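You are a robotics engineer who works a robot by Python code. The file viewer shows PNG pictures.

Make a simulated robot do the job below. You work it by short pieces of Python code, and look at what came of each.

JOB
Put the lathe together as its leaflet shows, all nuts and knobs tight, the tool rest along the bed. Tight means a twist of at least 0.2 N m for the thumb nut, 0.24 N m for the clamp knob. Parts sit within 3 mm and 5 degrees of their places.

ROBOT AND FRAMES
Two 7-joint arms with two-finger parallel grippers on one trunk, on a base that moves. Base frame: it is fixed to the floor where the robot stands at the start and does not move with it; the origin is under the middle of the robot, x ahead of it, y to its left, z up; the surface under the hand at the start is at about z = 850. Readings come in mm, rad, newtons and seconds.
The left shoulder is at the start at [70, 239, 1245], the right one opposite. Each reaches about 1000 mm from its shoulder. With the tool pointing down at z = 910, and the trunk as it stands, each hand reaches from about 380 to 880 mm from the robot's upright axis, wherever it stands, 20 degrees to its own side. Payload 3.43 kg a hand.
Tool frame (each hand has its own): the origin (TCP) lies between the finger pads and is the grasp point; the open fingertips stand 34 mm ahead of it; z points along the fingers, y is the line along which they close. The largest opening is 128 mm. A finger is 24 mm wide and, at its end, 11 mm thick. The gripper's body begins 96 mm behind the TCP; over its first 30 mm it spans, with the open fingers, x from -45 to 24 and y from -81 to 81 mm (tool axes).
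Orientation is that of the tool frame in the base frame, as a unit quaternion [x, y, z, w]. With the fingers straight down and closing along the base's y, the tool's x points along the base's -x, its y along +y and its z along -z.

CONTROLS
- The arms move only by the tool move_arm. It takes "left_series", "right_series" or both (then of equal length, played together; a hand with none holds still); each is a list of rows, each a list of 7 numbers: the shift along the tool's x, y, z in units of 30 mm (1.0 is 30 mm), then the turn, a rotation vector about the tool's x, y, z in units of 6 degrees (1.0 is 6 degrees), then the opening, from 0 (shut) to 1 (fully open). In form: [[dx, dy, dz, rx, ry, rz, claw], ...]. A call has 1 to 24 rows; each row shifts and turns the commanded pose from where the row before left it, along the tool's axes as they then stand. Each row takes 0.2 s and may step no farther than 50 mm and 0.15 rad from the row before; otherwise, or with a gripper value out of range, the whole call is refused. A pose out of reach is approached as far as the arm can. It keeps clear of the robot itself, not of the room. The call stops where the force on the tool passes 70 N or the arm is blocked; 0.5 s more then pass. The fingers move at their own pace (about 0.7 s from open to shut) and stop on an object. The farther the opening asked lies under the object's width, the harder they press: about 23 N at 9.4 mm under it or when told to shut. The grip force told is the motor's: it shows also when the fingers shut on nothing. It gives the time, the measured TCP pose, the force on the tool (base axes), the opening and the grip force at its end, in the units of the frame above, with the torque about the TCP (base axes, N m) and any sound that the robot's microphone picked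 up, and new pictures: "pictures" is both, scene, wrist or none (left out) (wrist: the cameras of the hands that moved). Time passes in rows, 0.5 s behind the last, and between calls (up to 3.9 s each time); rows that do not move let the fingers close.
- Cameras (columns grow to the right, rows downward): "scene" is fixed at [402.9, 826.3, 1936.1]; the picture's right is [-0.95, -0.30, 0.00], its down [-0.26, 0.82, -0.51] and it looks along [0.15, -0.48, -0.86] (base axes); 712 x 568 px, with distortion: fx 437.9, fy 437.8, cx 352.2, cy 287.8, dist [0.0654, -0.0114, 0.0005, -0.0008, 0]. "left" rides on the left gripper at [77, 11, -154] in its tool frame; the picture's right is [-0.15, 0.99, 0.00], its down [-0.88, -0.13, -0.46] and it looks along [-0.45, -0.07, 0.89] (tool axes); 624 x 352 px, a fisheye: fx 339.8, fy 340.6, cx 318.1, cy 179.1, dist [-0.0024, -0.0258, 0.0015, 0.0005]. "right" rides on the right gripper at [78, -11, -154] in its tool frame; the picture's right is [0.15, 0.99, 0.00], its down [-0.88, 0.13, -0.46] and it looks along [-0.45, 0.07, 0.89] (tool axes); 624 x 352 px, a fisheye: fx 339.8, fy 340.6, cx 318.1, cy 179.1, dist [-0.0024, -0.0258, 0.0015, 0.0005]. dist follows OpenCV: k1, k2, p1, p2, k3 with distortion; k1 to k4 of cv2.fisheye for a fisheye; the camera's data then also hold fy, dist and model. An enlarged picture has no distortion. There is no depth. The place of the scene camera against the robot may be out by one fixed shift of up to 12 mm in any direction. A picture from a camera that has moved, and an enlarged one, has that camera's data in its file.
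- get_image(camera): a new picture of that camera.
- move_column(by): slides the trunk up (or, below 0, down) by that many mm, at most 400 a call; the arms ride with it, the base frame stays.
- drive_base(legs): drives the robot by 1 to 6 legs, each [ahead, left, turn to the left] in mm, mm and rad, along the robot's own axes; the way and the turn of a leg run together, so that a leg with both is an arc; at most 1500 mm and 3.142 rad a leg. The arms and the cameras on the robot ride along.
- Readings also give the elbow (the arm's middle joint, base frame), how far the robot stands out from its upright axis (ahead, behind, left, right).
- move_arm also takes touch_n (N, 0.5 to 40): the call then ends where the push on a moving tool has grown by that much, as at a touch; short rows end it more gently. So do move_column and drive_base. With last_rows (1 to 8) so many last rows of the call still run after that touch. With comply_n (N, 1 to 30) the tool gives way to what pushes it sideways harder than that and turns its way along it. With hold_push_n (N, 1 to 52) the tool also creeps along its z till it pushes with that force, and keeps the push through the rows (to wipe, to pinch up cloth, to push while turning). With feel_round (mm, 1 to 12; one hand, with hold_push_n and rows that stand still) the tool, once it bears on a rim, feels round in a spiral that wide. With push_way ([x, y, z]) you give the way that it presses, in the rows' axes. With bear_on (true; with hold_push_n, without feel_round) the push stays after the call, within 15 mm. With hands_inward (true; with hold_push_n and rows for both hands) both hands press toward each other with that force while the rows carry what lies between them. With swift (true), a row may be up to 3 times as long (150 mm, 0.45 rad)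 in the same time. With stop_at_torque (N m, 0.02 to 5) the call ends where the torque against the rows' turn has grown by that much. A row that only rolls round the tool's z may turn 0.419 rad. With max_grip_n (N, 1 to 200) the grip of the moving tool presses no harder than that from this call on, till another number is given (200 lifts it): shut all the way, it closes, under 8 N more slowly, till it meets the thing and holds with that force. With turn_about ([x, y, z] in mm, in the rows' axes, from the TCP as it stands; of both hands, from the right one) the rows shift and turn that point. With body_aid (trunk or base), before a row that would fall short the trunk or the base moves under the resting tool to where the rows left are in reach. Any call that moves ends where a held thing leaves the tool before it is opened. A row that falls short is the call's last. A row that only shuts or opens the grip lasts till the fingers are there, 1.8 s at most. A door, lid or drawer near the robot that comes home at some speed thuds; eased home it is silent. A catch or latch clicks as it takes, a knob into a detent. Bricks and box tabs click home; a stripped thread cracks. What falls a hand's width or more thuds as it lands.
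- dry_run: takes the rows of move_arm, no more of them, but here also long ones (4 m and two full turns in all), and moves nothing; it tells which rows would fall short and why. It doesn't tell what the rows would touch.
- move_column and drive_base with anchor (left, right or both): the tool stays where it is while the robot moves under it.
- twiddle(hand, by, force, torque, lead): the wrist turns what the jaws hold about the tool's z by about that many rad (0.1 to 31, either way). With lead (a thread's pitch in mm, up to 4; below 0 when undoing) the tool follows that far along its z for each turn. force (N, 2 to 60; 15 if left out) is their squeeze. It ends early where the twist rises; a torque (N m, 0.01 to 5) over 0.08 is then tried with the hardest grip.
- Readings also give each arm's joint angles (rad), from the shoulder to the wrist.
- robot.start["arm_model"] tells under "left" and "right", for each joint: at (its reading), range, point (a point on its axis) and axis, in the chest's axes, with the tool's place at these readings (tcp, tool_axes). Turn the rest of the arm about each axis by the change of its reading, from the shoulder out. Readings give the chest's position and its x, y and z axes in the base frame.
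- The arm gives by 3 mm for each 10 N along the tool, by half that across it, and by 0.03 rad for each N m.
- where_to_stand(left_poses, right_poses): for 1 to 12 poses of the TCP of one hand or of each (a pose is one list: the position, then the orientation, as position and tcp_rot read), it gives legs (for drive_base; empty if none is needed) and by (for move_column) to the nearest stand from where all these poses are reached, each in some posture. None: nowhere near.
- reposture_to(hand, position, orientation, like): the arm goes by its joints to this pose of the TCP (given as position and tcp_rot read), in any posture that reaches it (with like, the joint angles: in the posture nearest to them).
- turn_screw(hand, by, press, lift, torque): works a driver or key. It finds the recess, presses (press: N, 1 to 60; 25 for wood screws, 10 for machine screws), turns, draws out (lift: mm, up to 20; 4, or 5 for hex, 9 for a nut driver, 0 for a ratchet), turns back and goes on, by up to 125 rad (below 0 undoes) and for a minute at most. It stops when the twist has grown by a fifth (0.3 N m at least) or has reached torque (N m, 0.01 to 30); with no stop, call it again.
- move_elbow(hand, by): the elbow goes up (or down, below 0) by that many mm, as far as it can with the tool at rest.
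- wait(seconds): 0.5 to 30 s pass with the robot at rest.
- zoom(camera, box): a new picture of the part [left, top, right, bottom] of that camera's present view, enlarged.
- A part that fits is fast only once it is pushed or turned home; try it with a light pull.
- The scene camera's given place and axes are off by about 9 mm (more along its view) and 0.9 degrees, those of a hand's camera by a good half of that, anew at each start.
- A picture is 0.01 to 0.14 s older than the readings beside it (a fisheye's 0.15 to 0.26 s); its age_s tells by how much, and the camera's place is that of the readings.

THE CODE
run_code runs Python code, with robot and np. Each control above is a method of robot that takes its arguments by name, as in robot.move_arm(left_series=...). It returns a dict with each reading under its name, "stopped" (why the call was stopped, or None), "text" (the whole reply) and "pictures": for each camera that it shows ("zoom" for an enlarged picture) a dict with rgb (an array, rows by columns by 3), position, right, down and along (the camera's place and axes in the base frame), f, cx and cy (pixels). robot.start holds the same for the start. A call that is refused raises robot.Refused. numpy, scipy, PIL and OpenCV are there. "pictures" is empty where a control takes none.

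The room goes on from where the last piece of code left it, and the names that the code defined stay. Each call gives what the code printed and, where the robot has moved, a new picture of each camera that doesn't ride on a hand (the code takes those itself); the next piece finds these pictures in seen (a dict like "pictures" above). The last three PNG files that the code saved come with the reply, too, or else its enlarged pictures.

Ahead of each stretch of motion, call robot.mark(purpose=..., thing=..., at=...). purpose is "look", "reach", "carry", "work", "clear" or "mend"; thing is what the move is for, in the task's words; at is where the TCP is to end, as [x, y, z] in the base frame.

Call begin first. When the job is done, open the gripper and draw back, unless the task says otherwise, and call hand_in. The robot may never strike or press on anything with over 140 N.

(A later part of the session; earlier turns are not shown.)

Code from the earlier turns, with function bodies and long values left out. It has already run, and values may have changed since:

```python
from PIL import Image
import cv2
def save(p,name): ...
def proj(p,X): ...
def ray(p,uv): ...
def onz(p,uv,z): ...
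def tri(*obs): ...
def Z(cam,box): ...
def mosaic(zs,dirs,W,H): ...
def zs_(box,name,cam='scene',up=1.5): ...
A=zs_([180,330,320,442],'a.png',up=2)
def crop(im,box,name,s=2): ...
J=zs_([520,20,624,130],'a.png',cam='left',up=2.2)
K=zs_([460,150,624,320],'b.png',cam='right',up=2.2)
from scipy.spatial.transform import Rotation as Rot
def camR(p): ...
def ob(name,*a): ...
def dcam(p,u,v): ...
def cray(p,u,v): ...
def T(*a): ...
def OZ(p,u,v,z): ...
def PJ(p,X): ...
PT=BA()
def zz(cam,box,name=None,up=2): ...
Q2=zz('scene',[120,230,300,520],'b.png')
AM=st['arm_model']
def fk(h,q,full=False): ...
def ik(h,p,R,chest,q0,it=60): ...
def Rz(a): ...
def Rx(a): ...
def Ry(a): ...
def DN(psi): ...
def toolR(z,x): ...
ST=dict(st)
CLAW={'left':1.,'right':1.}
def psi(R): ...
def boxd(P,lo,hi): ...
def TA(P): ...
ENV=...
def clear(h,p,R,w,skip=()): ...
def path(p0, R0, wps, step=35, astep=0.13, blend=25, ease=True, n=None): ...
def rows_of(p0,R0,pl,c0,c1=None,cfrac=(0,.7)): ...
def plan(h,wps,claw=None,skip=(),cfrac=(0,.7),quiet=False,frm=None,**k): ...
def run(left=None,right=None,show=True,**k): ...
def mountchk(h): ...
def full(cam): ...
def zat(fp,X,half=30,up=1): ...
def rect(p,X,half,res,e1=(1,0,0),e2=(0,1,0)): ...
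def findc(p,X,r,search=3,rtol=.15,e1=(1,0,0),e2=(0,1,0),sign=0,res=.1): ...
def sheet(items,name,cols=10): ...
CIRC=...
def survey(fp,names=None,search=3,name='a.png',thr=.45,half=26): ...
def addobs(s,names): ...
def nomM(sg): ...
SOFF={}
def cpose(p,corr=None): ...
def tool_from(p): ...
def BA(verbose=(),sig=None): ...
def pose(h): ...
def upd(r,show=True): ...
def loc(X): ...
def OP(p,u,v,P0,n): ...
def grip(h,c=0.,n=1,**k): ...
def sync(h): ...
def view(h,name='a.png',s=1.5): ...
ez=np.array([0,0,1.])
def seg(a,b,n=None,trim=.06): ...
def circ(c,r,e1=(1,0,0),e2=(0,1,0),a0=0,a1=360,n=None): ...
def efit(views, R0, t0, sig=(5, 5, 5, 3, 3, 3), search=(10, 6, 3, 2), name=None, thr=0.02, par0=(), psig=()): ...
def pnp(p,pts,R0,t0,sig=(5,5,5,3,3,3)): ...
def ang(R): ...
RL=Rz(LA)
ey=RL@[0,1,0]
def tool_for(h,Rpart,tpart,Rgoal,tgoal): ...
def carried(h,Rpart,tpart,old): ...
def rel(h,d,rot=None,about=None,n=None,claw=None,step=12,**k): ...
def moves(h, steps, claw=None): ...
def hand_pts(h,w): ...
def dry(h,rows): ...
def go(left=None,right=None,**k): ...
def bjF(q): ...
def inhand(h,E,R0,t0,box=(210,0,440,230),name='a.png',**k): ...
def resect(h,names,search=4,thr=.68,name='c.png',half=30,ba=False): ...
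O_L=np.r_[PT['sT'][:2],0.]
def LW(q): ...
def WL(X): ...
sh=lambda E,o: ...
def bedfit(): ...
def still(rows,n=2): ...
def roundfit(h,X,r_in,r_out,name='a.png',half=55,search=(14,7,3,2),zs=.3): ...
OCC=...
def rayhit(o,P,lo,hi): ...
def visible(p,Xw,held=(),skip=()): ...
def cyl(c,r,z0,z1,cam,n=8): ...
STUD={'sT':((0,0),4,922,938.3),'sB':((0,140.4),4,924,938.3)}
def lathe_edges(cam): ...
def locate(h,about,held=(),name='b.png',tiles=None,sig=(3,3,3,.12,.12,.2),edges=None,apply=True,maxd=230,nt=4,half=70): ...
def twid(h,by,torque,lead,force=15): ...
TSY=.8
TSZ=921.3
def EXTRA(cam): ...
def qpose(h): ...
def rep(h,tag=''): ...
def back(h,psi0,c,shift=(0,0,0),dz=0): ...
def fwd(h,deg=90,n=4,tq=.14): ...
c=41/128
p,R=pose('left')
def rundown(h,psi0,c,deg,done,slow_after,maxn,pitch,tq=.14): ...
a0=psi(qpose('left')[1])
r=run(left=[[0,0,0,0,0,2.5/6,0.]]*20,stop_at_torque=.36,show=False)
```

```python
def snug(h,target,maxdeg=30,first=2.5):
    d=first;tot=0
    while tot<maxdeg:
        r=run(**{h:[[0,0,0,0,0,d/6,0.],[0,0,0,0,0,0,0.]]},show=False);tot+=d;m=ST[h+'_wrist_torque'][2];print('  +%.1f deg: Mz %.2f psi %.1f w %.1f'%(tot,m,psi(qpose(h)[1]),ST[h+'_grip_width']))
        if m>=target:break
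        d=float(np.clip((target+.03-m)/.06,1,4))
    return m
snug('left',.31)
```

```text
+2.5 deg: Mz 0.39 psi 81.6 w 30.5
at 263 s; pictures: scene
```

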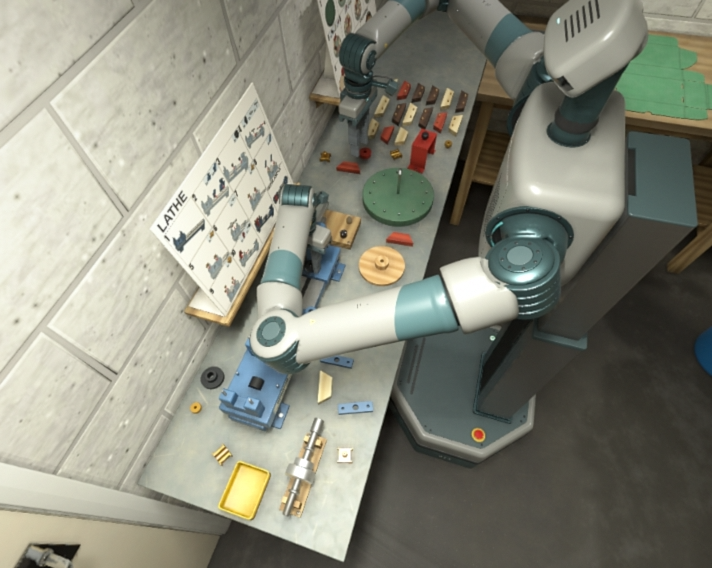

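```python
ENV['knobT']=([698,215,921],[732,249,946]);ENV.pop('sT');STUD.pop('sT');OCC['knobT']=([-17,-17,921],[17,17,945.5])
Wz=zat(full('scene'),PT['wheel'],24);print(PT['wheel'])
def whF(q):return [circ((0,0,0),q[0],n=24),circ((0,0,0),q[1],n=36),circ((0,0,-q[2]),q[3],n=60)]
def whA(a0,a1):return lambda q:whF(q)+[circ((0,0,-q[4]),q[3],a0=a0,a1=a1,n=20),circ((0,0,-q[2]),q[1],a0=a0,a1=a1,n=12)]
Rw,tw,qw=efit([(Wz,whA(95,205)),(J,whA(190,290))],np.eye(3),PT['wheel'],sig=(3,3,3,.05,.05,.01),par0=[8.4,14.5,16,30,26],psig=[2]*5,search=(10,6,3,2),name='a.png');print(tw)
print('wall',OZ(A,395,0,851),OZ(A,0,755,851),TA(OZ(A,395,0,851)),TA(OZ(A,0,755,851)))
print('shelf',T(Q2,783,372,J,630,1342),TA(T(Q2,783,372,K,1131,1218)[0]),[OP(Q2,*uv,[811,481,1050],ey) for uv in((783,384),(607,325),(612,305))])
```

```text
[874.26 561.62 875.56]
fit d [ 0.01 -0.05 -0.34  0.   -0.    0.  ] par [ 8.25 14.37 14.85 28.92 24.89] n 303 / 304 med 0.24 in1 0.94
[874.27 561.57 875.22]
wall [919.48 431.52 851.  ] [924.31 645.99 851.  ] [[909.06 453.06 851.  ]] [[908.83 667.59 851.  ]]
shelf (array([ 809.17,  482.76, 1054.82]), array([2.42, 2.42])) [[ 797.55  501.02 1054.39]] [array([ 814.8 ,  480.91, 1029.75]), array([ 926.23,  478.28, 1040.17]), array([ 909.85,  478.67, 1073.74])]
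at 263 s; pictures: a.png
```

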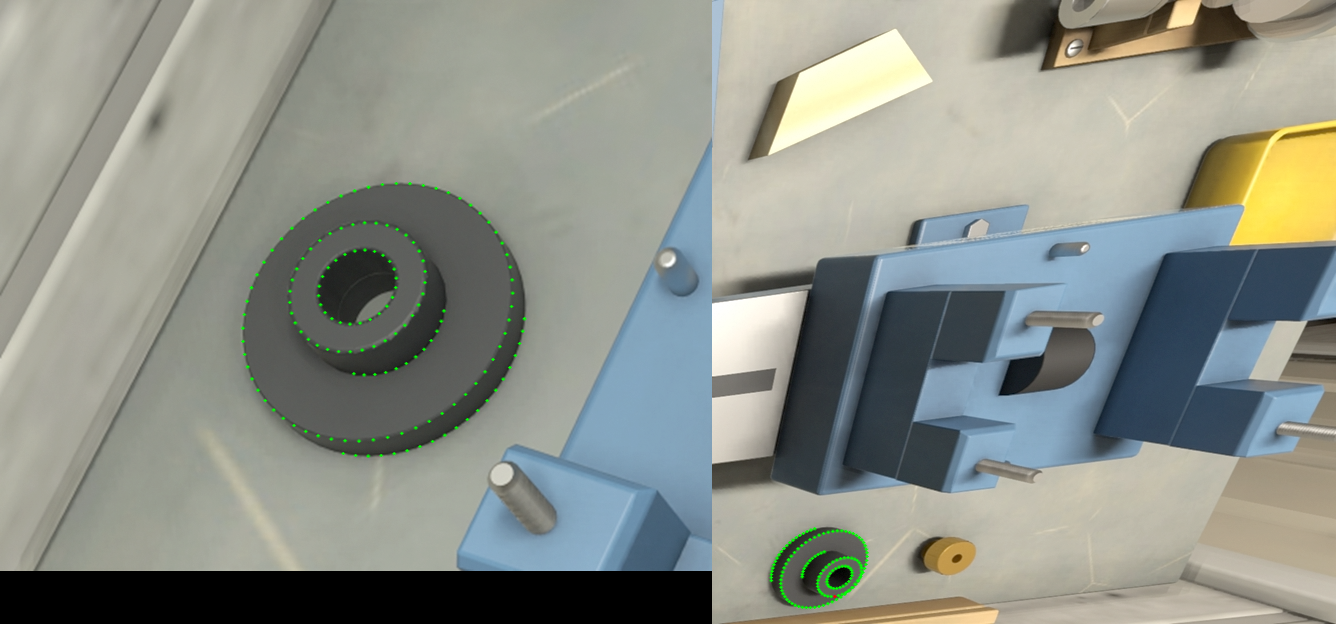

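```python
ENV['shelf']=([796,42,1030],[910,502,1058])
for n in('s1','s2','s3','s4'):ENV[n][1][2]=1040
ENV['nut1']=([846,650,850],[874,678,871])
print(ST['left_elbow'],ST['left_joint angles'])
def track(h,pl,q0=None):
    q=np.array(ST[h+'_joint angles'] if q0 is None else q0,float);ch=np.array(ST['chest position']);Rc=np.array(ST['chest axes']).T;rg=np.array(AM[h]['range']);out=[]
    off=Rc.T@(qpose(h)[0]-ch)-fk(h,ST[h+'_joint angles'])[0]
    for p,R in pl:
        pc=Rc.T@(p-ch)-off;R_=Rc.T@R
        for k in range(12):
            t,Rq,pts,axs=fk(h,q,True);e=np.r_[(pc-t)/300,Rot.from_matrix(R_@Rq.T).as_rotvec()];Jm=np.r_[np.cross(axs,t-pts).T/300,axs.T]
            q=q+Jm.T@np.linalg.solve(Jm@Jm.T+1e-4*np.eye(6),e)
        pts=fk(h,q,True)[2];out.append((q.copy(),(pts+off)@Rc.T+ch))
    return out
def armclear(pts):
    S=np.vstack([pts[3]+(pts[5]-pts[3])*t for t in np.linspace(0,1,12)]+[pts[1]+(pts[3]-pts[1])*t for t in np.linspace(.3,1,8)]);r=np.r_[75,[55]*11,[62]*8];W=TA(S)
    d={n:(boxd(W,lo,hi)-r).min() for n,(lo,hi) in ENV.items()};V=(W-[815,0,1050])@Ry(10);d['leaf']=(boxd(V,[0,58,0],[90,492,305])-r).min()
    n=min(d,key=d.get);return n,round(d[n])
def wheelgrip(th,ps,off=6):
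    R=Rz(ps)@Ry(-th)@DN(0);u=Rz(ps)@[1,0,0];c=np.r_[tw[:2],851.6]-u*off
    return c-R@[12,0,34],R
for th in (12,15,18):
    for ps in (-4,2,8,14):
        g,R=wheelgrip(th,ps);d=clear('left',g,R,72,skip=['table']);print(th,ps,g,[(n,round(v[0])) for n,v in sorted(d.items(),key=lambda x:x[1][0])[:4]])
```

```text
[624.2, 545.7, 1194.3] [1.216, 0.468, -1.452, 1.878, -1.887, 1.62, -0.33]
12 -4 [872.94 561.66 887.35] [('pedF', 8), ('shelf', 13), ('s4', 18), ('nut1', 20)]
12 2 [872.94 561.52 887.35] [('shelf', 10), ('nut1', 20), ('pedF', 20), ('leaf', 23)]
12 8 [872.95 561.38 887.35] [('shelf', 5), ('nut1', 18), ('leaf', 19), ('wall', 24)]
12 14 [872.98 561.25 887.35] [('shelf', 1), ('pedN', 13), ('leaf', 14), ('nut1', 18)]
15 -4 [871.07 561.79 887.55] [('pedF', 7), ('shelf', 14), ('s4', 18), ('nut1', 20)]
15 2 [871.06 561.46 887.55] [('shelf', 10), ('nut1', 20), ('pedF', 20), ('leaf', 23)]
15 8 [871.09 561.12 887.55] [('shelf', 5), ('nut1', 18), ('leaf', 21), ('wall', 25)]
15 14 [871.16 560.79 887.55] [('shelf', 2), ('pedN', 10), ('leaf', 14), ('nut1', 18)]
18 -4 [869.19 561.92 887.64] [('pedF', 7), ('shelf', 14), ('s4', 18), ('s3', 18)]
18 2 [869.18 561.39 887.64] [('shelf', 10), ('nut1', 20), ('pedF', 20), ('leaf', 23)]
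18 8 [869.23 560.86 887.64] [('shelf', 5), ('pedF', 18), ('nut1', 18), ('leaf', 21)]
18 14 [869.33 560.34 887.64] [('shelf', 2), ('pedN', 7), ('pedF', 13), ('leaf', 16)]
at 263 s; pictures: none, as the robot has not moved
```

```python
def plan(h,wps,claw=None,skip=(),cfrac=(0,.7),frm=None,c0=None,**k):
    global LASTPL
    p0,R0=frm or pose(h);pl=path(p0,R0,wps,**k);rows=rows_of(p0,R0,pl,CLAW[h] if c0 is None else c0,claw,cfrac);best={};LASTPL=pl
    for i,((p,R),r) in enumerate(zip(pl,rows)):
        for n,(d,pt) in clear(h,p,R,r[6]*128 if r[6]>0 else ST[h+'_grip_width'],skip).items():
            if n not in best or d<best[n][0]:best[n]=(d,i,pt)
    tr=track(h,pl);ac=min((armclear(pts)[::-1]+(i,) for i,(q,pts) in enumerate(tr)))
    print(h,len(rows),'rows; clear:',[(n,round(d),i,pt.round().astype(int).tolist()) for n,(d,i,pt) in sorted(best.items(),key=lambda x:x[1][0])[:4] if d<40],'arm',ac,'q',tr[-1][0].round(2))
    return rows
gW,RW=wheelgrip(15,0);p,R=pose('left')
w=[(p+[0,3,45],None),([715,270,1075],DN(65)),([720,430,1110],DN(20)),([755,560,1110],Ry(-10)@DN(0)),(gW-RW[:,2]*190+[0,5,0],RW),(gW-RW[:,2]*75+[0,3,0],None)]
rl=plan('left',w,claw=.6,c0=.35,cfrac=(.25,.6),blend=20,step=38);dry('left',rl)
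```

```text
left 20 rows; clear: [('knobT', 4, 0, [12, -22, 34]), ('shelf', 15, 19, [8, -67, -96]), ('leaf', 25, 19, [-8, -67, -107]), ('s4', 27, 14, [12, 50, 34])] arm (55, 'leaf', 19) q [ 1.19  1.   -1.37  1.59 -1.93  1.23 -2.52]
at 263 s; pictures: scene
```

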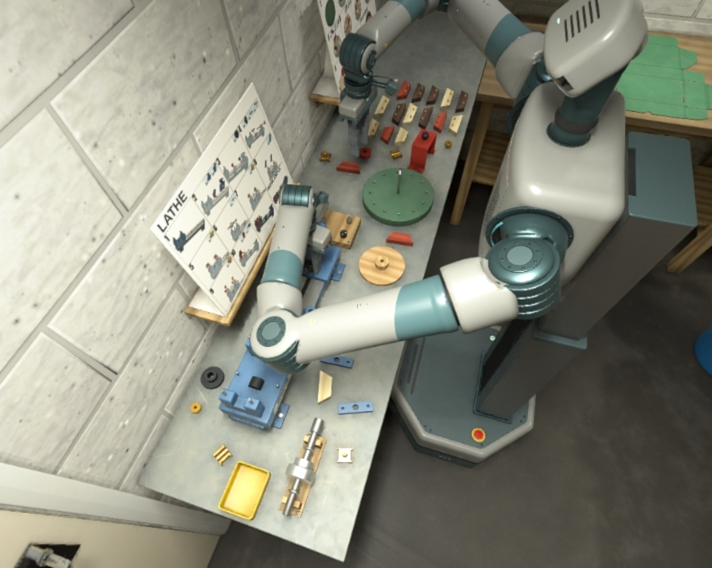

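```python
robot.mark(purpose='clear',thing='clamp knob',at=(p+ez*45).tolist())
grip('left',.35,show=False)
w[-1]=(gW-RW[:,2]*108+[0,4,0],None)
robot.mark(purpose='reach',thing='handwheel',at=gW.tolist())
rl=plan('left',w,claw=.6,cfrac=(.25,.6),blend=20,step=38)
go(still(rl,1));print(ST['left_elbow'])
view('left')
Wq=zat(full('scene'),[830,530,1050],60,up=1.4);im=cv2.resize(Wq['rgb'],None,fx=1.4,fy=1.4,interpolation=cv2.INTER_CUBIC)
p,R=pose('left')
for u,v in PJ(Wq,hand_pts('left',77)[:,:3]@R.T+p):cv2.circle(im,(int(u),int(v)),1,(0,255,0),-1)
Image.fromarray(im).save('b.png')
```

```text
left 19 rows; clear: [('knobT', 5, 0, [12, -22, 34]), ('shelf', 24, 0, [-24, -67, -96]), ('leaf', 26, 18, [-24, -67, -107]), ('barrel', 28, 0, [13, -22, -32])] arm (64, 'leaf', 18) q [ 1.23  1.04 -1.36  1.65 -1.91  1.28 -2.5 ]
stop: None | t 268.8
  left [841.65 565.41 988.29] z [0.2553, -0.0028, -0.9669] psi 0.09 rd [-0.75 -0.21  1.01] F [0.1, 0.6, -0.4] M [0.02, 0.01, 0.01] w 77.0 g 0.1 q [ 1.2   1.03 -1.34  1.66 -1.92  1.29 -2.5 ]
[484.2, 732.0, 1251.4]
at 269 s; pictures: scene, a.png, b.png
```

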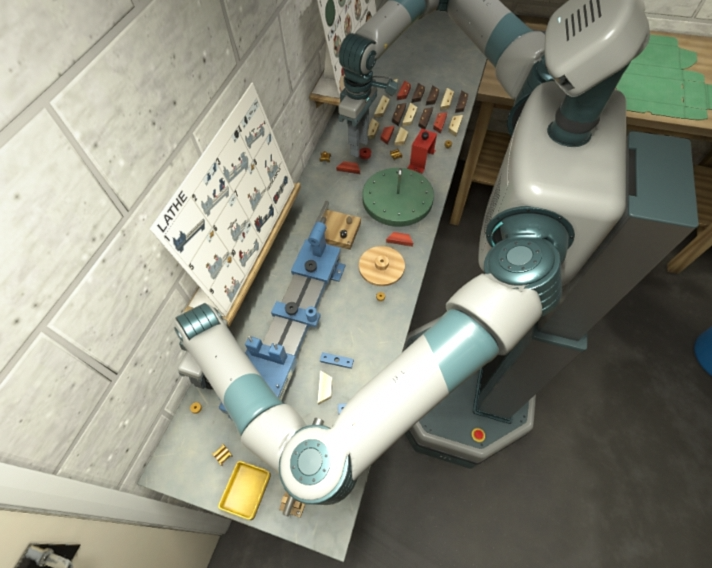

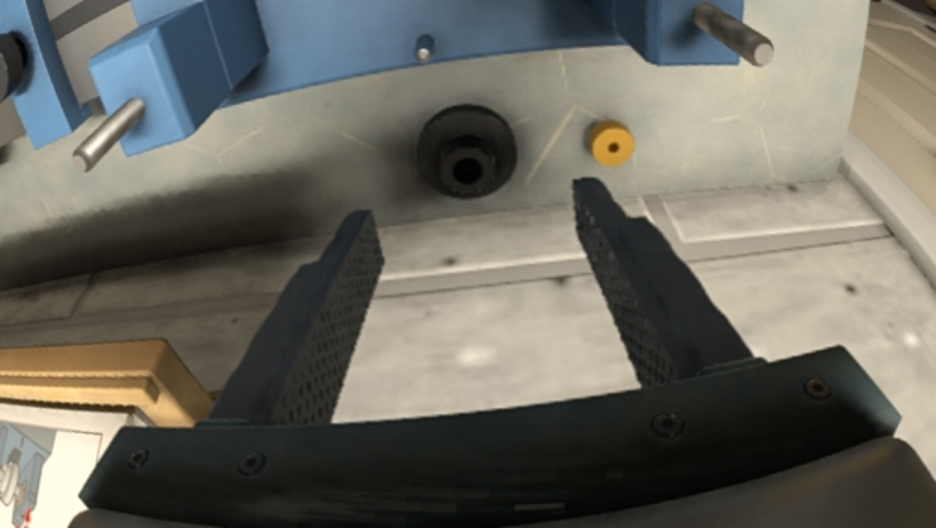

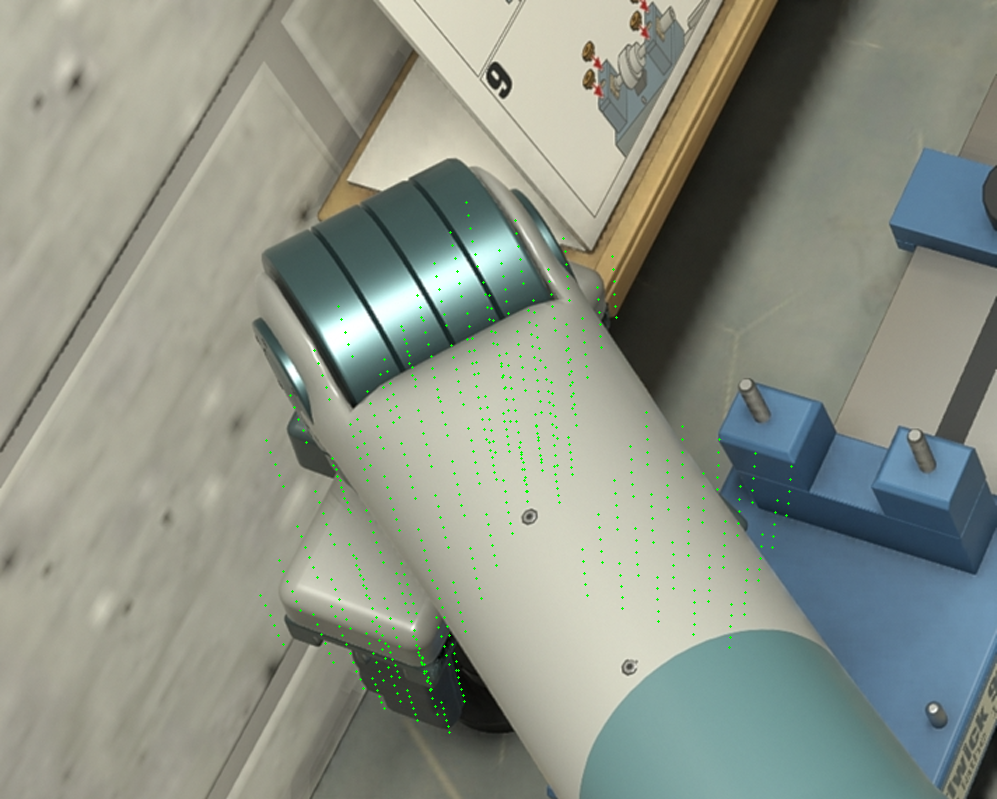

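```python
fp=sync('left')
ob('sFB',A,431,621);ob('sFF',A,705,711);ob('pB',A,573,437)
PT['sFB']=LW([31,410.4,1039.8]);PT['sFF']=LW([-31,410.4,1039.8]);PT['pB']=LW([51,345.4,963]);CIRC.update(sFB=(2.2,0),sFF=(2.2,0),pB=(1.5,0),sNB=(2.2,0),sNF=(2.2,0),wheel=(8.25,1),nut1=(3.3,1))
s=survey(fp,['sNB','sFB','pB','nut1','wheel'],search=3.5,name='a.png',half=36)
zs_=zz('left',[40,205,170,300],'b.png',up=1)
q=dict(fp);q['up']=1.5
print(T(q,165,339,Q2,783,384),T(q,158,378,Q2,778,372))
```

```text
sNB [-1.3  2.6] r 1.9 s 0.32 | sFB [-0.2 -0.7] r 1.9 s 0.50 | pB [-0.4 -1. ] r 1.4 s 0.70 | nut1 [ 0.1 -1.1] r 3.4 s 0.97 | wheel [ 0.4 -1.3] r 8.2 s 0.65 | 
(array([ 811.67,  483.97, 1037.4 ]), array([0.42, 0.42])) (array([ 814.31,  482.36, 1047.44]), array([1.9, 1.9]))
at 269 s; pictures: a.png, b.png
```

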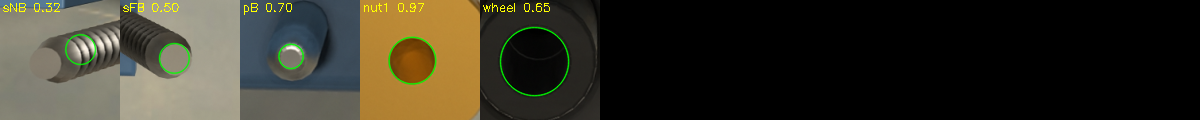

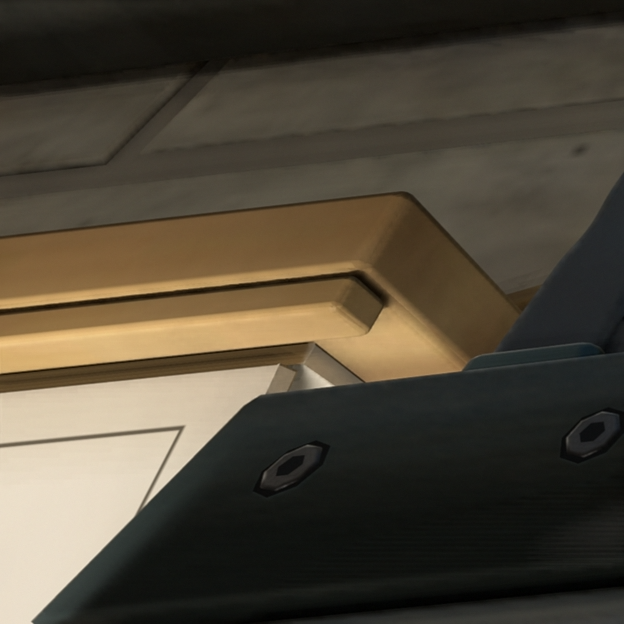

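```python
addobs(s,['sFB','pB','nut1','wheel'])
SOFF[('left',fp['st'])]=np.array([-.2,1.1,0,0,0,0])
rl=plan('left',[(gW-RW[:,2]*55+[0,3,0],RW),(gW-RW[:,2]*22+[0,1,0],None)],step=25,skip=['table'])
go(still(rl,1),touch_n=8)
whE=whF(qw)+[circ((0,0,-qw[4]),qw[3],a0=120,a1=240,n=20)]
def whfit(h,Rw,tw,E=None,name='a.png',sig=(4,4,2,.1,.1,.01)):
    z=zat(sync(h),tw-Rw[:,2]*12,80);Rr,tr,_=efit([(z,E or whE)],Rw,tw,sig=sig,search=(14,7,3,2),name=name,thr=.012);p,R=pose(h);print('wheel',tr,'axis in tool',(R.T@Rr[:,2]).round(3).tolist(),'in tool',R.T@(tr-p));return Rr,tr
Rw2,tw2=whfit('left',np.eye(3),tw)
```

```text
left 5 rows; clear: [('shelf', 13, 4, [24, -67, -139]), ('nut1', 17, 4, [12, 50, 34]), ('pedF', 18, 4, [105, 33, -142]), ('leaf', 23, 4, [-8, -67, -150])] arm (42, 'leaf', 4) q [ 1.11  0.93 -1.37  1.48 -1.98  1.15 -2.55]
stop: None | t 272.7
  left [864.9  562.02 910.23] z [0.2609, -0.0006, -0.9654] psi 0.10 rd [ 1.2  -1.82 -0.43] F [0.5, -1.1, -0.2] M [-0.01, -0.03, -0.01] w 77.0 g 0.2 q [ 1.1   0.94 -1.36  1.49 -1.98  1.15 -2.54]
fit d [-0.78  0.07  2.28  0.    0.01  0.  ] par [] n 118 / 140 med 0.31 in1 0.87
wheel [873.49 561.64 877.5 ] axis in tool [-0.261, -0.001, -0.965] in tool [ 0.26 -0.36 33.84]
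at 273 s; pictures: scene, a.png
```

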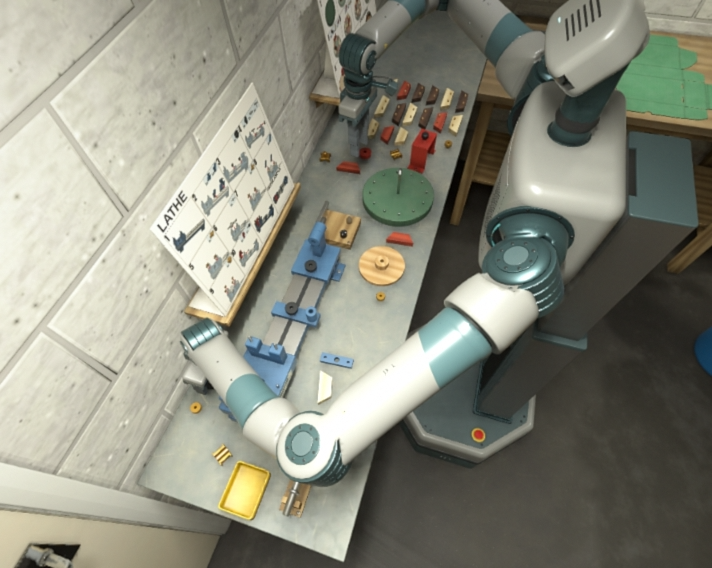

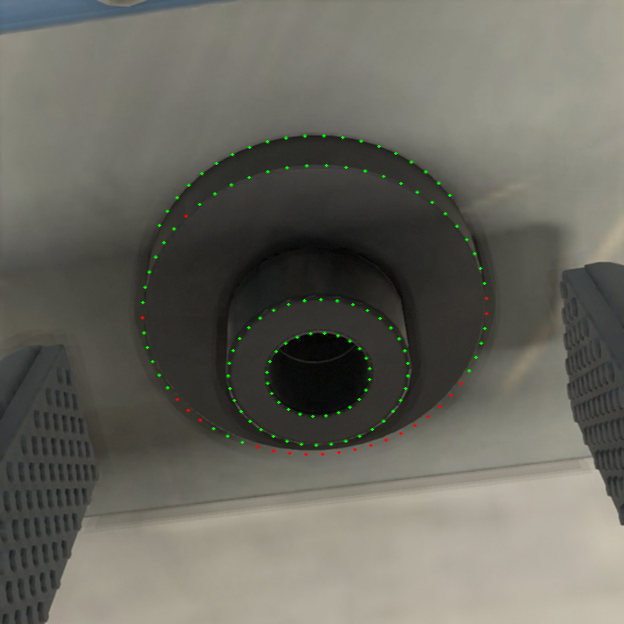

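```python
p,R=pose('left');d=R[:,2]
rows=moves('left',[d*5+[0,-.3,0]]*1+[d*5]*2+[d*3]+[d*1.5]*5)
r=run(left=rows+moves('left',[ez*.8]),touch_n=3,last_rows=1)
print(pose('left')[0]-p,'low corner',pose('left')[0]+pose('left')[1]@[12,0,34])
Rw2,tw2=whfit('left',np.eye(3),tw2,name='a.png')
```

```text
stop: None | t 274.8
  left [871.43 560.85 885.94] z [0.2611, 0.0002, -0.9653] psi 0.11 rd [ 0.77 -0.25  1.06] F [0.1, 0.5, 0.0] M [0.01, 0.01, 0.01] w 77.0 g 0.0 q [ 1.1   0.91 -1.4   1.43 -1.98  1.1  -2.56]
[  6.52  -1.17 -24.29] low corner [868.72 560.83 849.99]
fit d [-0.49 -0.73 -1.31  0.02  0.07 -0.  ] par [] n 135 / 140 med 0.58 in1 0.68
wheel [873.   560.92 876.18] axis in tool [-0.262, -0.001, -0.965] in tool [1.03 0.07 9.83]
at 275 s; pictures: scene, a.png
```

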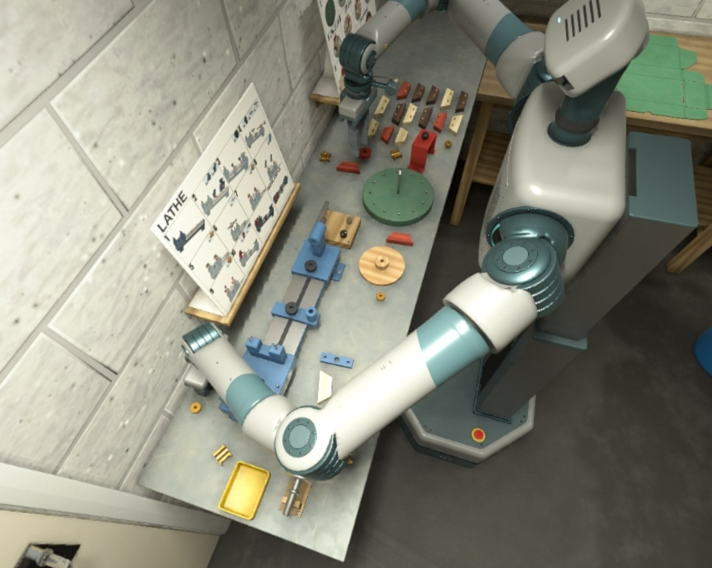

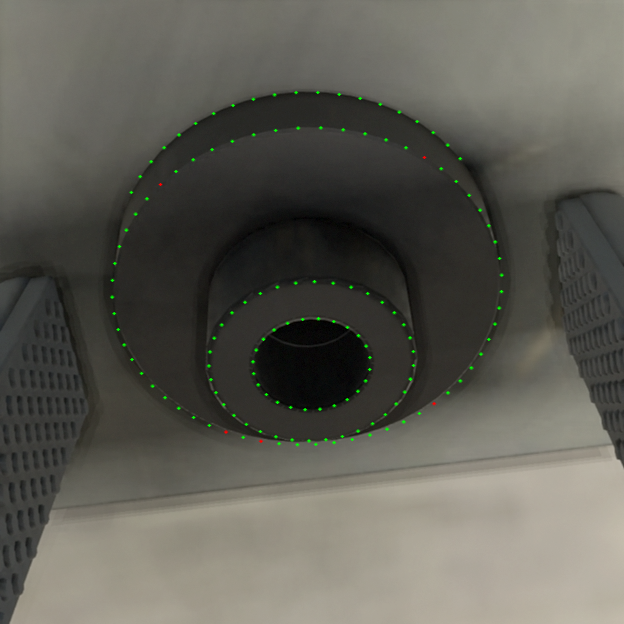

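```python
zA=zat(sync('left'),tw2-ez*12,80)
grip('left',n=2)
zB=zat(sync('left'),tw2-ez*12,80)
def whA(a0,a1):return lambda q:[circ((0,0,0),q[0],n=24),circ((0,0,0),q[1],n=36),circ((0,0,-q[2]),q[3],n=60),circ((0,0,-q[4]),q[3],a0=a0,a1=a1,n=20),circ((0,0,-q[2]),q[1]+.2,a0=a0,a1=a1,n=12)]
Rw3,tw3,qw3=efit([(zA,whA(120,240))],np.eye(3),np.r_[tw2[:2]+[.6,0],875.5],sig=(3,3,.6,.1,.1,.01),par0=qw,psig=[.7]*5,search=(6,3,2),thr=.012)
whE=whA(120,240)(qw3)
Rw4,tw4,_=efit([(zB,whE)],Rw3,tw3,sig=(3,3,1,2,2,.01),search=(10,6,3,2),thr=.012,name='a.png');p,R=pose('left');print(tw4,R.T@(tw4-p),R.T@Rw4[:,2])
```

```text
stop: None | t 275.8
  left [872.52 560.87 886.94] z [0.2602, 0.0001, -0.9655] psi 0.15 rd [-0.12 -0.07  0.26] F [0.3, 0.9, -0.8] M [0.0, 0.04, 0.02] w 56.6 g 22.6 q [ 1.1   0.91 -1.4   1.43 -1.98  1.1  -2.56]
   left_mean force: [-0.06, 0.16, 0.12] / right_mean force: [0.11, 0.02, 0.16]
fit d [-0.05 -0.08  0.17  0.01  0.04 -0.  ] par [ 8.18 14.42 15.6  28.87 25.7 ] n 149 / 152 med 0.25 in1 0.91
fit d [ 1.01  0.14  1.3  -0.41  0.18 -0.  ] par [] n 148 / 152 med 0.31 in1 0.93
[874.55 560.98 876.96] [ 0.64  0.11 10.16] [-0.26  0.01 -0.96]
at 276 s; pictures: scene, a.png
```

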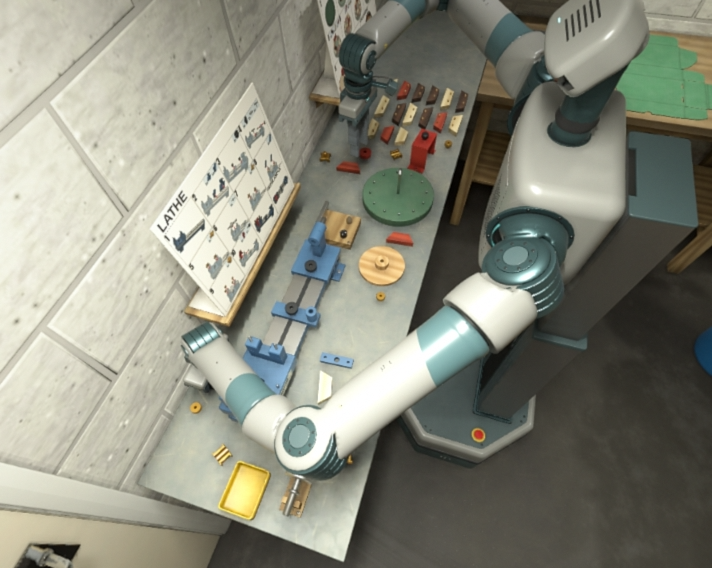

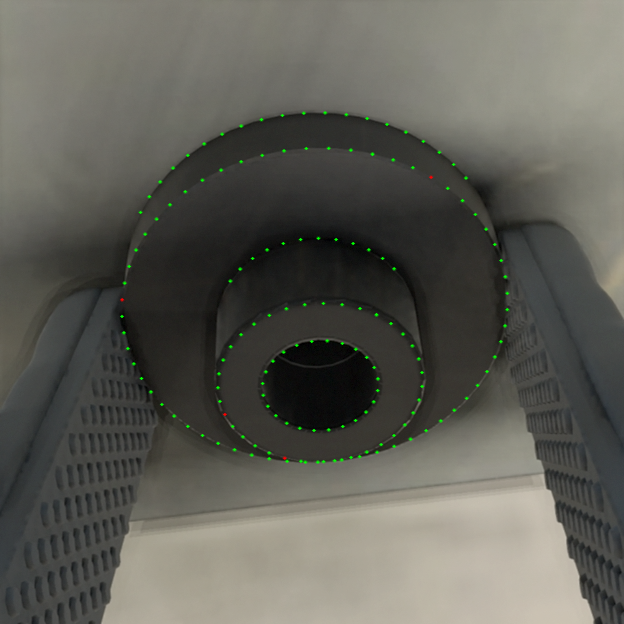

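```python
ZA=TSZ+77.5
def align(a_t,b_t,a_w,b_w):
    def fr(a,b):
        a=np.array(a,float)/np.linalg.norm(a);b=np.array(b,float)-a*(a@b);b/=np.linalg.norm(b);return np.array([a,b,np.cross(a,b)]).T
    return fr(a_w,b_w)@fr(a_t,b_t).T
p,R=pose('left');w_t=R.T@(tw4-p);h_t=R.T@Rw4[:,2];Rw_t=R.T@Rw4
ENV['barrel']=([698,136.5,981],[732,193,1016]);ENV['tshaft']=([707,111,990],[723,137,1007])
rho=np.radians(15);Rp=align(h_t,[1,0,0],ey,RL@[-np.sin(rho),0,np.cos(rho)]);pp=LW([0,-120.3-7,ZA])-Rp@w_t;print(pp,Rp[:,2])
Rm=R@Rot.from_rotvec(Rot.from_matrix(R.T@Rp).as_rotvec()*.55).as_matrix()
w=[(p-R[:,2]*25+[0,2,0],None),(p-R[:,2]*205+[0,5,0],None),([745,555,1125],None),([690,330,1115],Rm),(pp+[-12,0,85],Rp),(pp+ez*30,None),(pp,None)]
rl=plan('left',w,skip=['table'],blend=18,step=36,astep=.13);print(dry('left',rl))
for (q,pts),(p_,R_) in list(zip(track('left',LASTPL),LASTPL))[::3]:print(p_.round(),q.round(2),pts[3].round())
```

```text
[ 716.79   99.25 1000.85] [ 0.04 -0.97 -0.26]
left 27 rows; clear: [('barrel', 8, 26, [0, -28, -32]), ('shelf', 12, 0, [24, -67, -139]), ('tcol', 15, 26, [-13, 28, -21]), ('tshaft', 17, 25, [-12, 28, 9])] arm (32, 's1', 26) q [ 0.78  0.63 -1.19  1.8  -1.17  0.54 -1.37]
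True
[868. 562. 904.] [ 1.12  0.93 -1.39  1.47 -1.97  1.13 -2.55] [ 510.  704. 1211.]
[ 841.  564. 1006.] [ 1.24  1.04 -1.35  1.67 -1.9   1.31 -2.49] [ 487.  734. 1256.]
[ 797.  563. 1097.] [ 1.35  1.14 -1.3   1.86 -1.81  1.47 -2.43] [ 460.  756. 1293.]
[ 735.  515. 1123.] [ 1.38  1.17 -1.26  2.01 -1.63  1.54 -2.2 ] [ 448.  763. 1302.]
[ 715.  434. 1120.] [ 1.33  1.1  -1.23  1.99 -1.41  1.46 -1.92] [ 474.  747. 1288.]
[ 696.  354. 1116.] [ 1.25  1.04 -1.2   2.   -1.25  1.28 -1.66] [ 487.  735. 1264.]
[ 695.  259. 1106.] [ 1.13  0.94 -1.2   2.   -1.18  1.01 -1.43] [ 511.  708. 1223.]
[ 701.  157. 1093.] [ 1.01  0.79 -1.22  1.99 -1.21  0.69 -1.21] [ 533.  663. 1167.]
[ 715.   99. 1036.] [ 0.84  0.65 -1.22  1.87 -1.21  0.52 -1.25] [ 529.  616. 1099.]
at 276 s; pictures: scene
```

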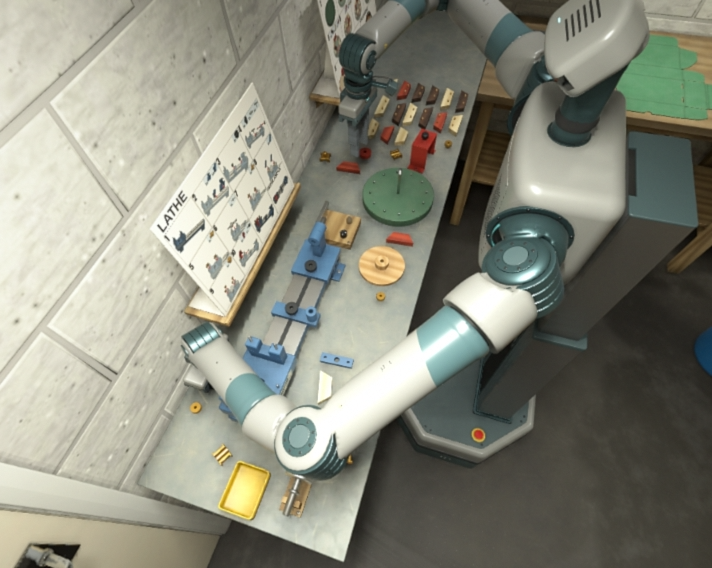

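```python
w=w[:4]+[(pp+[-10,0,85],Rp),(pp+[-3,0,52],None)]
robot.mark(purpose='carry',thing='handwheel',at=pp.tolist())
rl=plan('left',w,skip=['table'],blend=18,step=36,astep=.13)
go(still(rl,1));print(ST['left_elbow'],armclear(track('left',[pose('left')])[0][1]))
view('left')
p,R=pose('left');Rw4,tw4=whfit('left',R@Rw_t,p+R@w_t,E=whE,sig=(3,3,1,3,3,.01),name=None)
view('right','b.png')
```

```text
left 25 rows; clear: [('shelf', 12, 0, [24, -67, -139]), ('pedF', 17, 0, [105, 33, -142]), ('leaf', 23, 0, [-8, -67, -150]), ('barrel', 24, 24, [-13, 28, -10])] arm (41, 'leaf', 0) q [ 0.88  0.66 -1.23  1.9  -1.22  0.51 -1.2 ]
stop: None | t 282.5
  left [ 711.89   99.36 1051.63] z [0.0378, -0.9657, -0.2568] psi 88.17 rd [-0.79  0.44  0.37] F [0.5, 0.4, -0.1] M [0.01, 0.0, 0.01] w 56.6 g 22.9 q [ 0.88  0.67 -1.23  1.92 -1.23  0.5  -1.19]
[530.8, 621.4, 1114.4] ('s1', 48)
fit d [ 0.08  0.01 -0.02  0.23 -0.23 -0.  ] par [] n 145 / 152 med 0.25 in1 0.83
wheel [ 712.02   89.37 1049.51] axis in tool [-0.26, 0.002, -0.966] in tool [ 0.56  0.12 10.21]
at 283 s; pictures: scene, a.png, b.png
```

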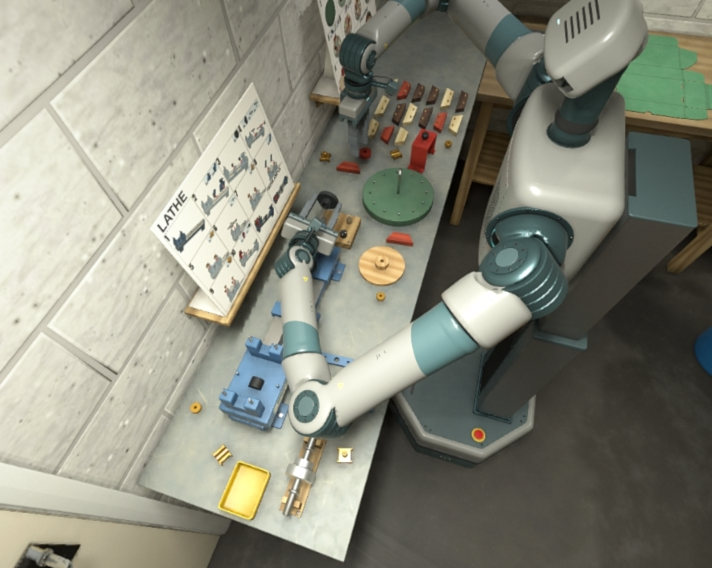

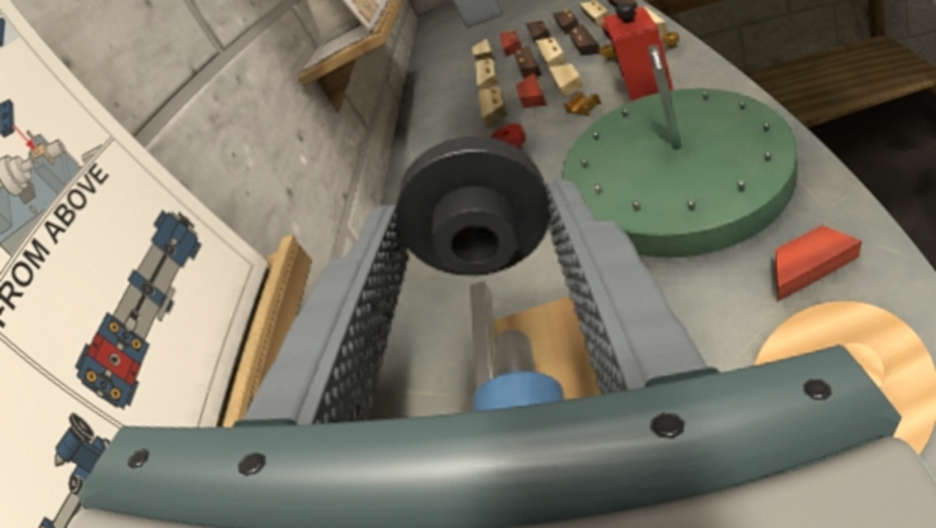

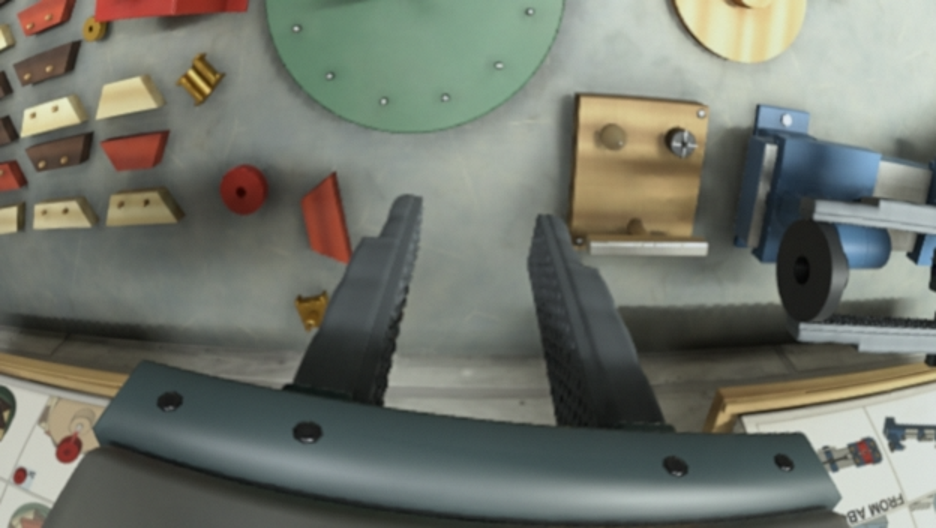

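```python
p,R=pose('left');w_t=R.T@(tw4-p);h_t=R.T@Rw4[:,2];Rw_t=R.T@Rw4
Rp=align(h_t,[1,0,0],ey,RL@[-np.sin(rho),0,np.cos(rho)]);pp=LW([0,-120.3-6,ZA])-Rp@w_t
tr=track('left',[(pp+ez*25,Rp),(pp,Rp),(pp+ey*32,Rp)]);print([armclear(t[1]) for t in tr],tr[-1][1][3])
if armclear(tr[-1][1])[1]<25:upd(robot.move_elbow(hand='left',by=70),['left']);print(ST['left_elbow'])
rl=plan('left',[(pp+ez*25,Rp),(pp,None)],step=18,blend=6)
go(still(rl,1),touch_n=8)
def tsedges(cam):
    # barrel and shaft outlines seen from cam (lathe frame)
    E=[];c=np.array([0,ZA]);v=c-cam[[0,2]];D_=np.linalg.norm(v);v/=D_;nn=np.array([-v[1],v[0]])
    for r,y0,y1 in((17,TSY-94,TSY-42),(8,TSY-119,TSY-104)):
        for s_ in(1,-1):
            o=c+s_*r*np.sqrt(1-(r/D_)**2)*nn-v*r*r/D_;E.append(seg((o[0],y0,o[1]),(o[0],y1,o[1]),16))
    return E
zl=zat(sync('left'),LW([0,-110,ZA]),85);zr=zat(sync('right'),LW([0,-130,ZA]),55)
p,R=pose('left');Rw4,tw4=R@Rw_t,p+R@w_t;print(WL(tw4))
ims=[]
for z in(zl,zr):
    im=(255*(z['rgb']/255.)**.7).astype(np.uint8)
    E=tsedges(WL(cpose(z)[1]))+[circ((0,TSY-96,ZA),17,(1,0,0),(0,0,1)),circ((0,TSY-121,ZA),7,(1,0,0),(0,0,1))]
    for u,v in PJ(z,np.vstack([a for a,b in E])@RL.T+O_L):cv2.circle(im,(int(u),int(v)),1,(0,255,0),-1)
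    E=[circ((0,0,0),8.2),circ((0,0,-25.7),8.2),circ((0,0,-25.7),28.9)]
    for u,v in PJ(z,np.vstack([a for a,b in E])@Rw4.T+tw4):cv2.circle(im,(int(u),int(v)),1,(255,0,0),-1)
    ims.append(im)
Image.fromarray(np.hstack(ims)).save('a.png')
```

```text
[('s1', 36), ('s1', 31), ('s1', 20)] [ 502.63  628.86 1078.41]
stop: None | t 283.9
  left [ 712.62  100.99 1053.25] z [0.0406, -0.9658, -0.2561] psi 88.34 rd [-0.72 -0.09 -0.55] F [-0.1, -0.5, -1.8] M [0.01, 0.02, 0.01] w 56.6 g 23.2 q [ 1.13  0.7  -1.58  1.91 -0.8   0.3  -1.53]
[566.0, 629.9, 1178.3]
left 5 rows; clear: [('barrel', 7, 4, [0, -28, -43]), ('tcol', 15, 4, [-13, 28, -21]), ('tshaft', 17, 2, [-12, 28, 9]), ('shelf', 17, 2, [-24, -67, -96])] arm (30, 's1', 4) q [ 0.99  0.67 -1.5   1.81 -0.79  0.36 -1.65]
stop: None | t 286.9
  left [715.5   99.37 999.38] z [0.0387, -0.9655, -0.2575] psi 88.19 rd [ 0.3  -0.37  0.62] F [-0.2, -0.4, -0.8] M [0.01, -0.01, -0.02] w 56.6 g 23.1 q [ 0.99  0.67 -1.5   1.81 -0.8   0.36 -1.64]
[  -1.28 -127.23  997.24]
at 287 s; pictures: scene, a.png
```

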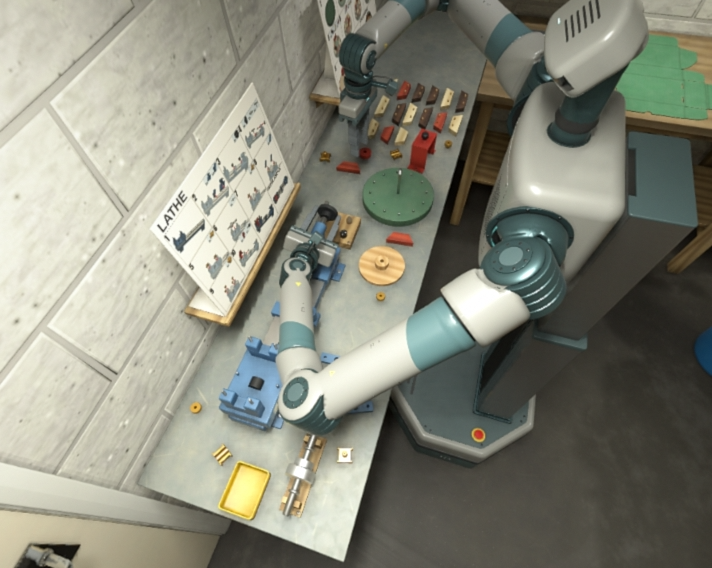

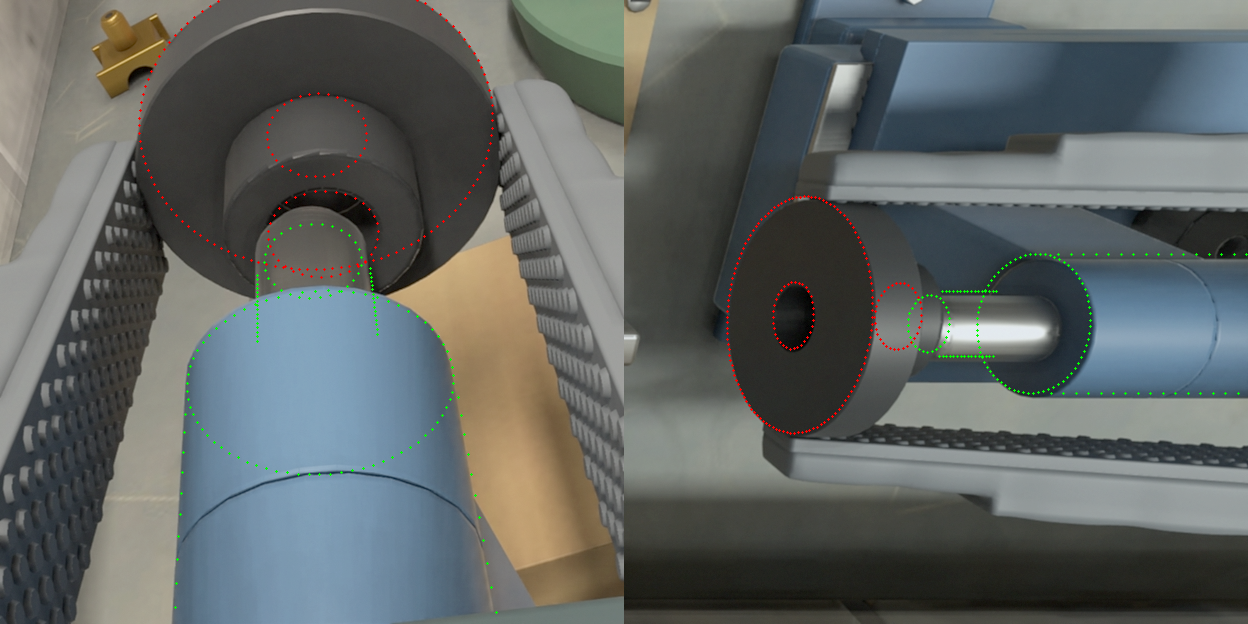

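```python
def arc_y(y,r,a0,a1,n=24):return circ((0,y,ZA),r,(1,0,0),(0,0,1),a0,a1,n)
o_=np.array([0,TSY-96,ZA])
EL=sh([e for i,e in enumerate(tsedges(WL(cpose(zl)[1]))) if i<2]+[arc_y(TSY-96,17,20,190)],o_)
ER=sh(tsedges(WL(cpose(zr)[1]))+[arc_y(TSY-96,17,0,360,50)],o_)
_,bL,_=efit([(zl,EL)],RL,LW(o_),sig=(3,3,3,.1,.1,.1),search=(8,4,2));_,bR,_=efit([(zr,ER)],RL,LW(o_),sig=(3,3,3,.1,.1,.1),search=(8,4,2))
_,wL,_=efit([(zl,whE[1:3]+whE[4:])],Rw4,tw4,sig=(2,2,.5,.3,.3,.01),search=(8,4,2),thr=.012);_,wR,_=efit([(zr,[circ((0,0,-25.7),8.2,n=24),circ((0,0,-25.7),28.9,n=60)])],Rw4,tw4,sig=(3,3,3,.3,.3,.01),search=(8,4,2),thr=.012)
print(WL(bL),WL(bR),WL(wL),WL(wR))
def combine(items):
    A_=np.zeros((3,3));b=np.zeros(3)
    for z,X,d in items:
        v=X-cpose(z)[1];v/=np.linalg.norm(v);M=np.eye(3)-.97*np.outer(v,v);A_+=M;b+=M@d
    return RL.T@np.linalg.solve(A_,b)
print('mouth - barrel rear',RL.T@(wL-bL),RL.T@(wR-bR),combine([(zl,wL,wL-bL),(zr,wR,wR-bR)]))
print('shaft end',WL(OP(zl,313,206,bL+ez*7.2,ez)),'axis',RL.T@Rw4[:,2])
```

```text
fit d [ 0.31 -1.09 -0.04  0.   -0.    0.02] par [] n 45 / 56 med 0.22 in1 0.98
fit d [ 0.61 -0.    1.17  0.02 -0.   -0.03] par [] n 107 / 114 med 0.25 in1 0.98
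fit d [ 0.76 -0.08 -0.51 -0.01  0.47  0.  ] par [] n 88 / 108 med 0.49 in1 0.84
fit d [ 0.15 -0.73  0.53  0.16  0.06  0.  ] par [] n 82 / 84 med 0.28 in1 0.96
[  0.31 -96.29 998.76] [  0.61 -95.2  999.97] [  -1.01 -127.74  996.53] [  -0.53 -126.7   997.29]
mouth - barrel rear [ -1.33 -31.45  -2.23] [ -1.15 -31.49  -2.68] [ -1.26 -31.68  -2.42]
shaft end [  -3.28 -123.15 1005.96] axis [0.   1.   0.01]
at 287 s; pictures: none, as the robot has not moved
```

```python
def wheelrel(name='a.png'):
    zl=zat(sync('left'),LW([0,-110,ZA]),85);zr=zat(sync('right'),LW([0,-130,ZA]),55);p,R=pose('left');Rw4,tw4=R@Rw_t,p+R@w_t
    import io,contextlib
    with contextlib.redirect_stdout(io.StringIO()):
        _,bL,_=efit([(zl,EL)],RL,LW(o_),sig=(3,3,3,.1,.1,.1),search=(14,8,4,2));_,bR,_=efit([(zr,ER)],RL,LW(o_),sig=(3,3,3,.1,.1,.1),search=(10,4,2))
        Ra,wL,_=efit([(zl,whE[1:3]+whE[3:])],Rw4,tw4,sig=(2,2,.5,2,2,.01),search=(10,4,2),thr=.012);Rb,wR,_=efit([(zr,[circ((0,0,-25.7),8.2,n=24),circ((0,0,-25.7),28.9,n=60)])],Rw4,tw4,sig=(3,3,3,1,1,.01),search=(10,4,2),thr=.012)
    d=combine([(zl,wL,wL-bL),(zr,wR,wR-bR)]);print('mouth - barrel rear',RL.T@(wL-bL),RL.T@(wR-bR),d,'axis',(RL.T@Ra[:,2]).round(3).tolist(),(RL.T@Rb[:,2]).round(3).tolist())
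    Image.fromarray((255*(np.hstack([zl['rgb'],zr['rgb']])/255.)**.7).astype(np.uint8)).save(name);return d
run(left=still(moves('left',[RL@[.9,1,1.6],RL@[.35,1.2,.7]]),1))
d=wheelrel()
```

```text
stop: None | t 287.7
  left [ 716.26  101.82 1002.46] z [0.0399, -0.9657, -0.2566] psi 88.30 rd [ 2.34 -0.72 -0.26] F [0.2, 1.1, -0.6] M [0.0, -0.02, 0.02] w 56.6 g 22.9 q [ 0.99  0.67 -1.49  1.81 -0.8   0.37 -1.64]
mouth - barrel rear [ -0.32 -29.54  -0.12] [ -0.01 -30.67  -0.69] [  0.   -30.52  -0.84] axis [0.005, 1.0, -0.017] [0.009, 1.0, 0.006]
at 288 s; pictures: scene, a.png
```

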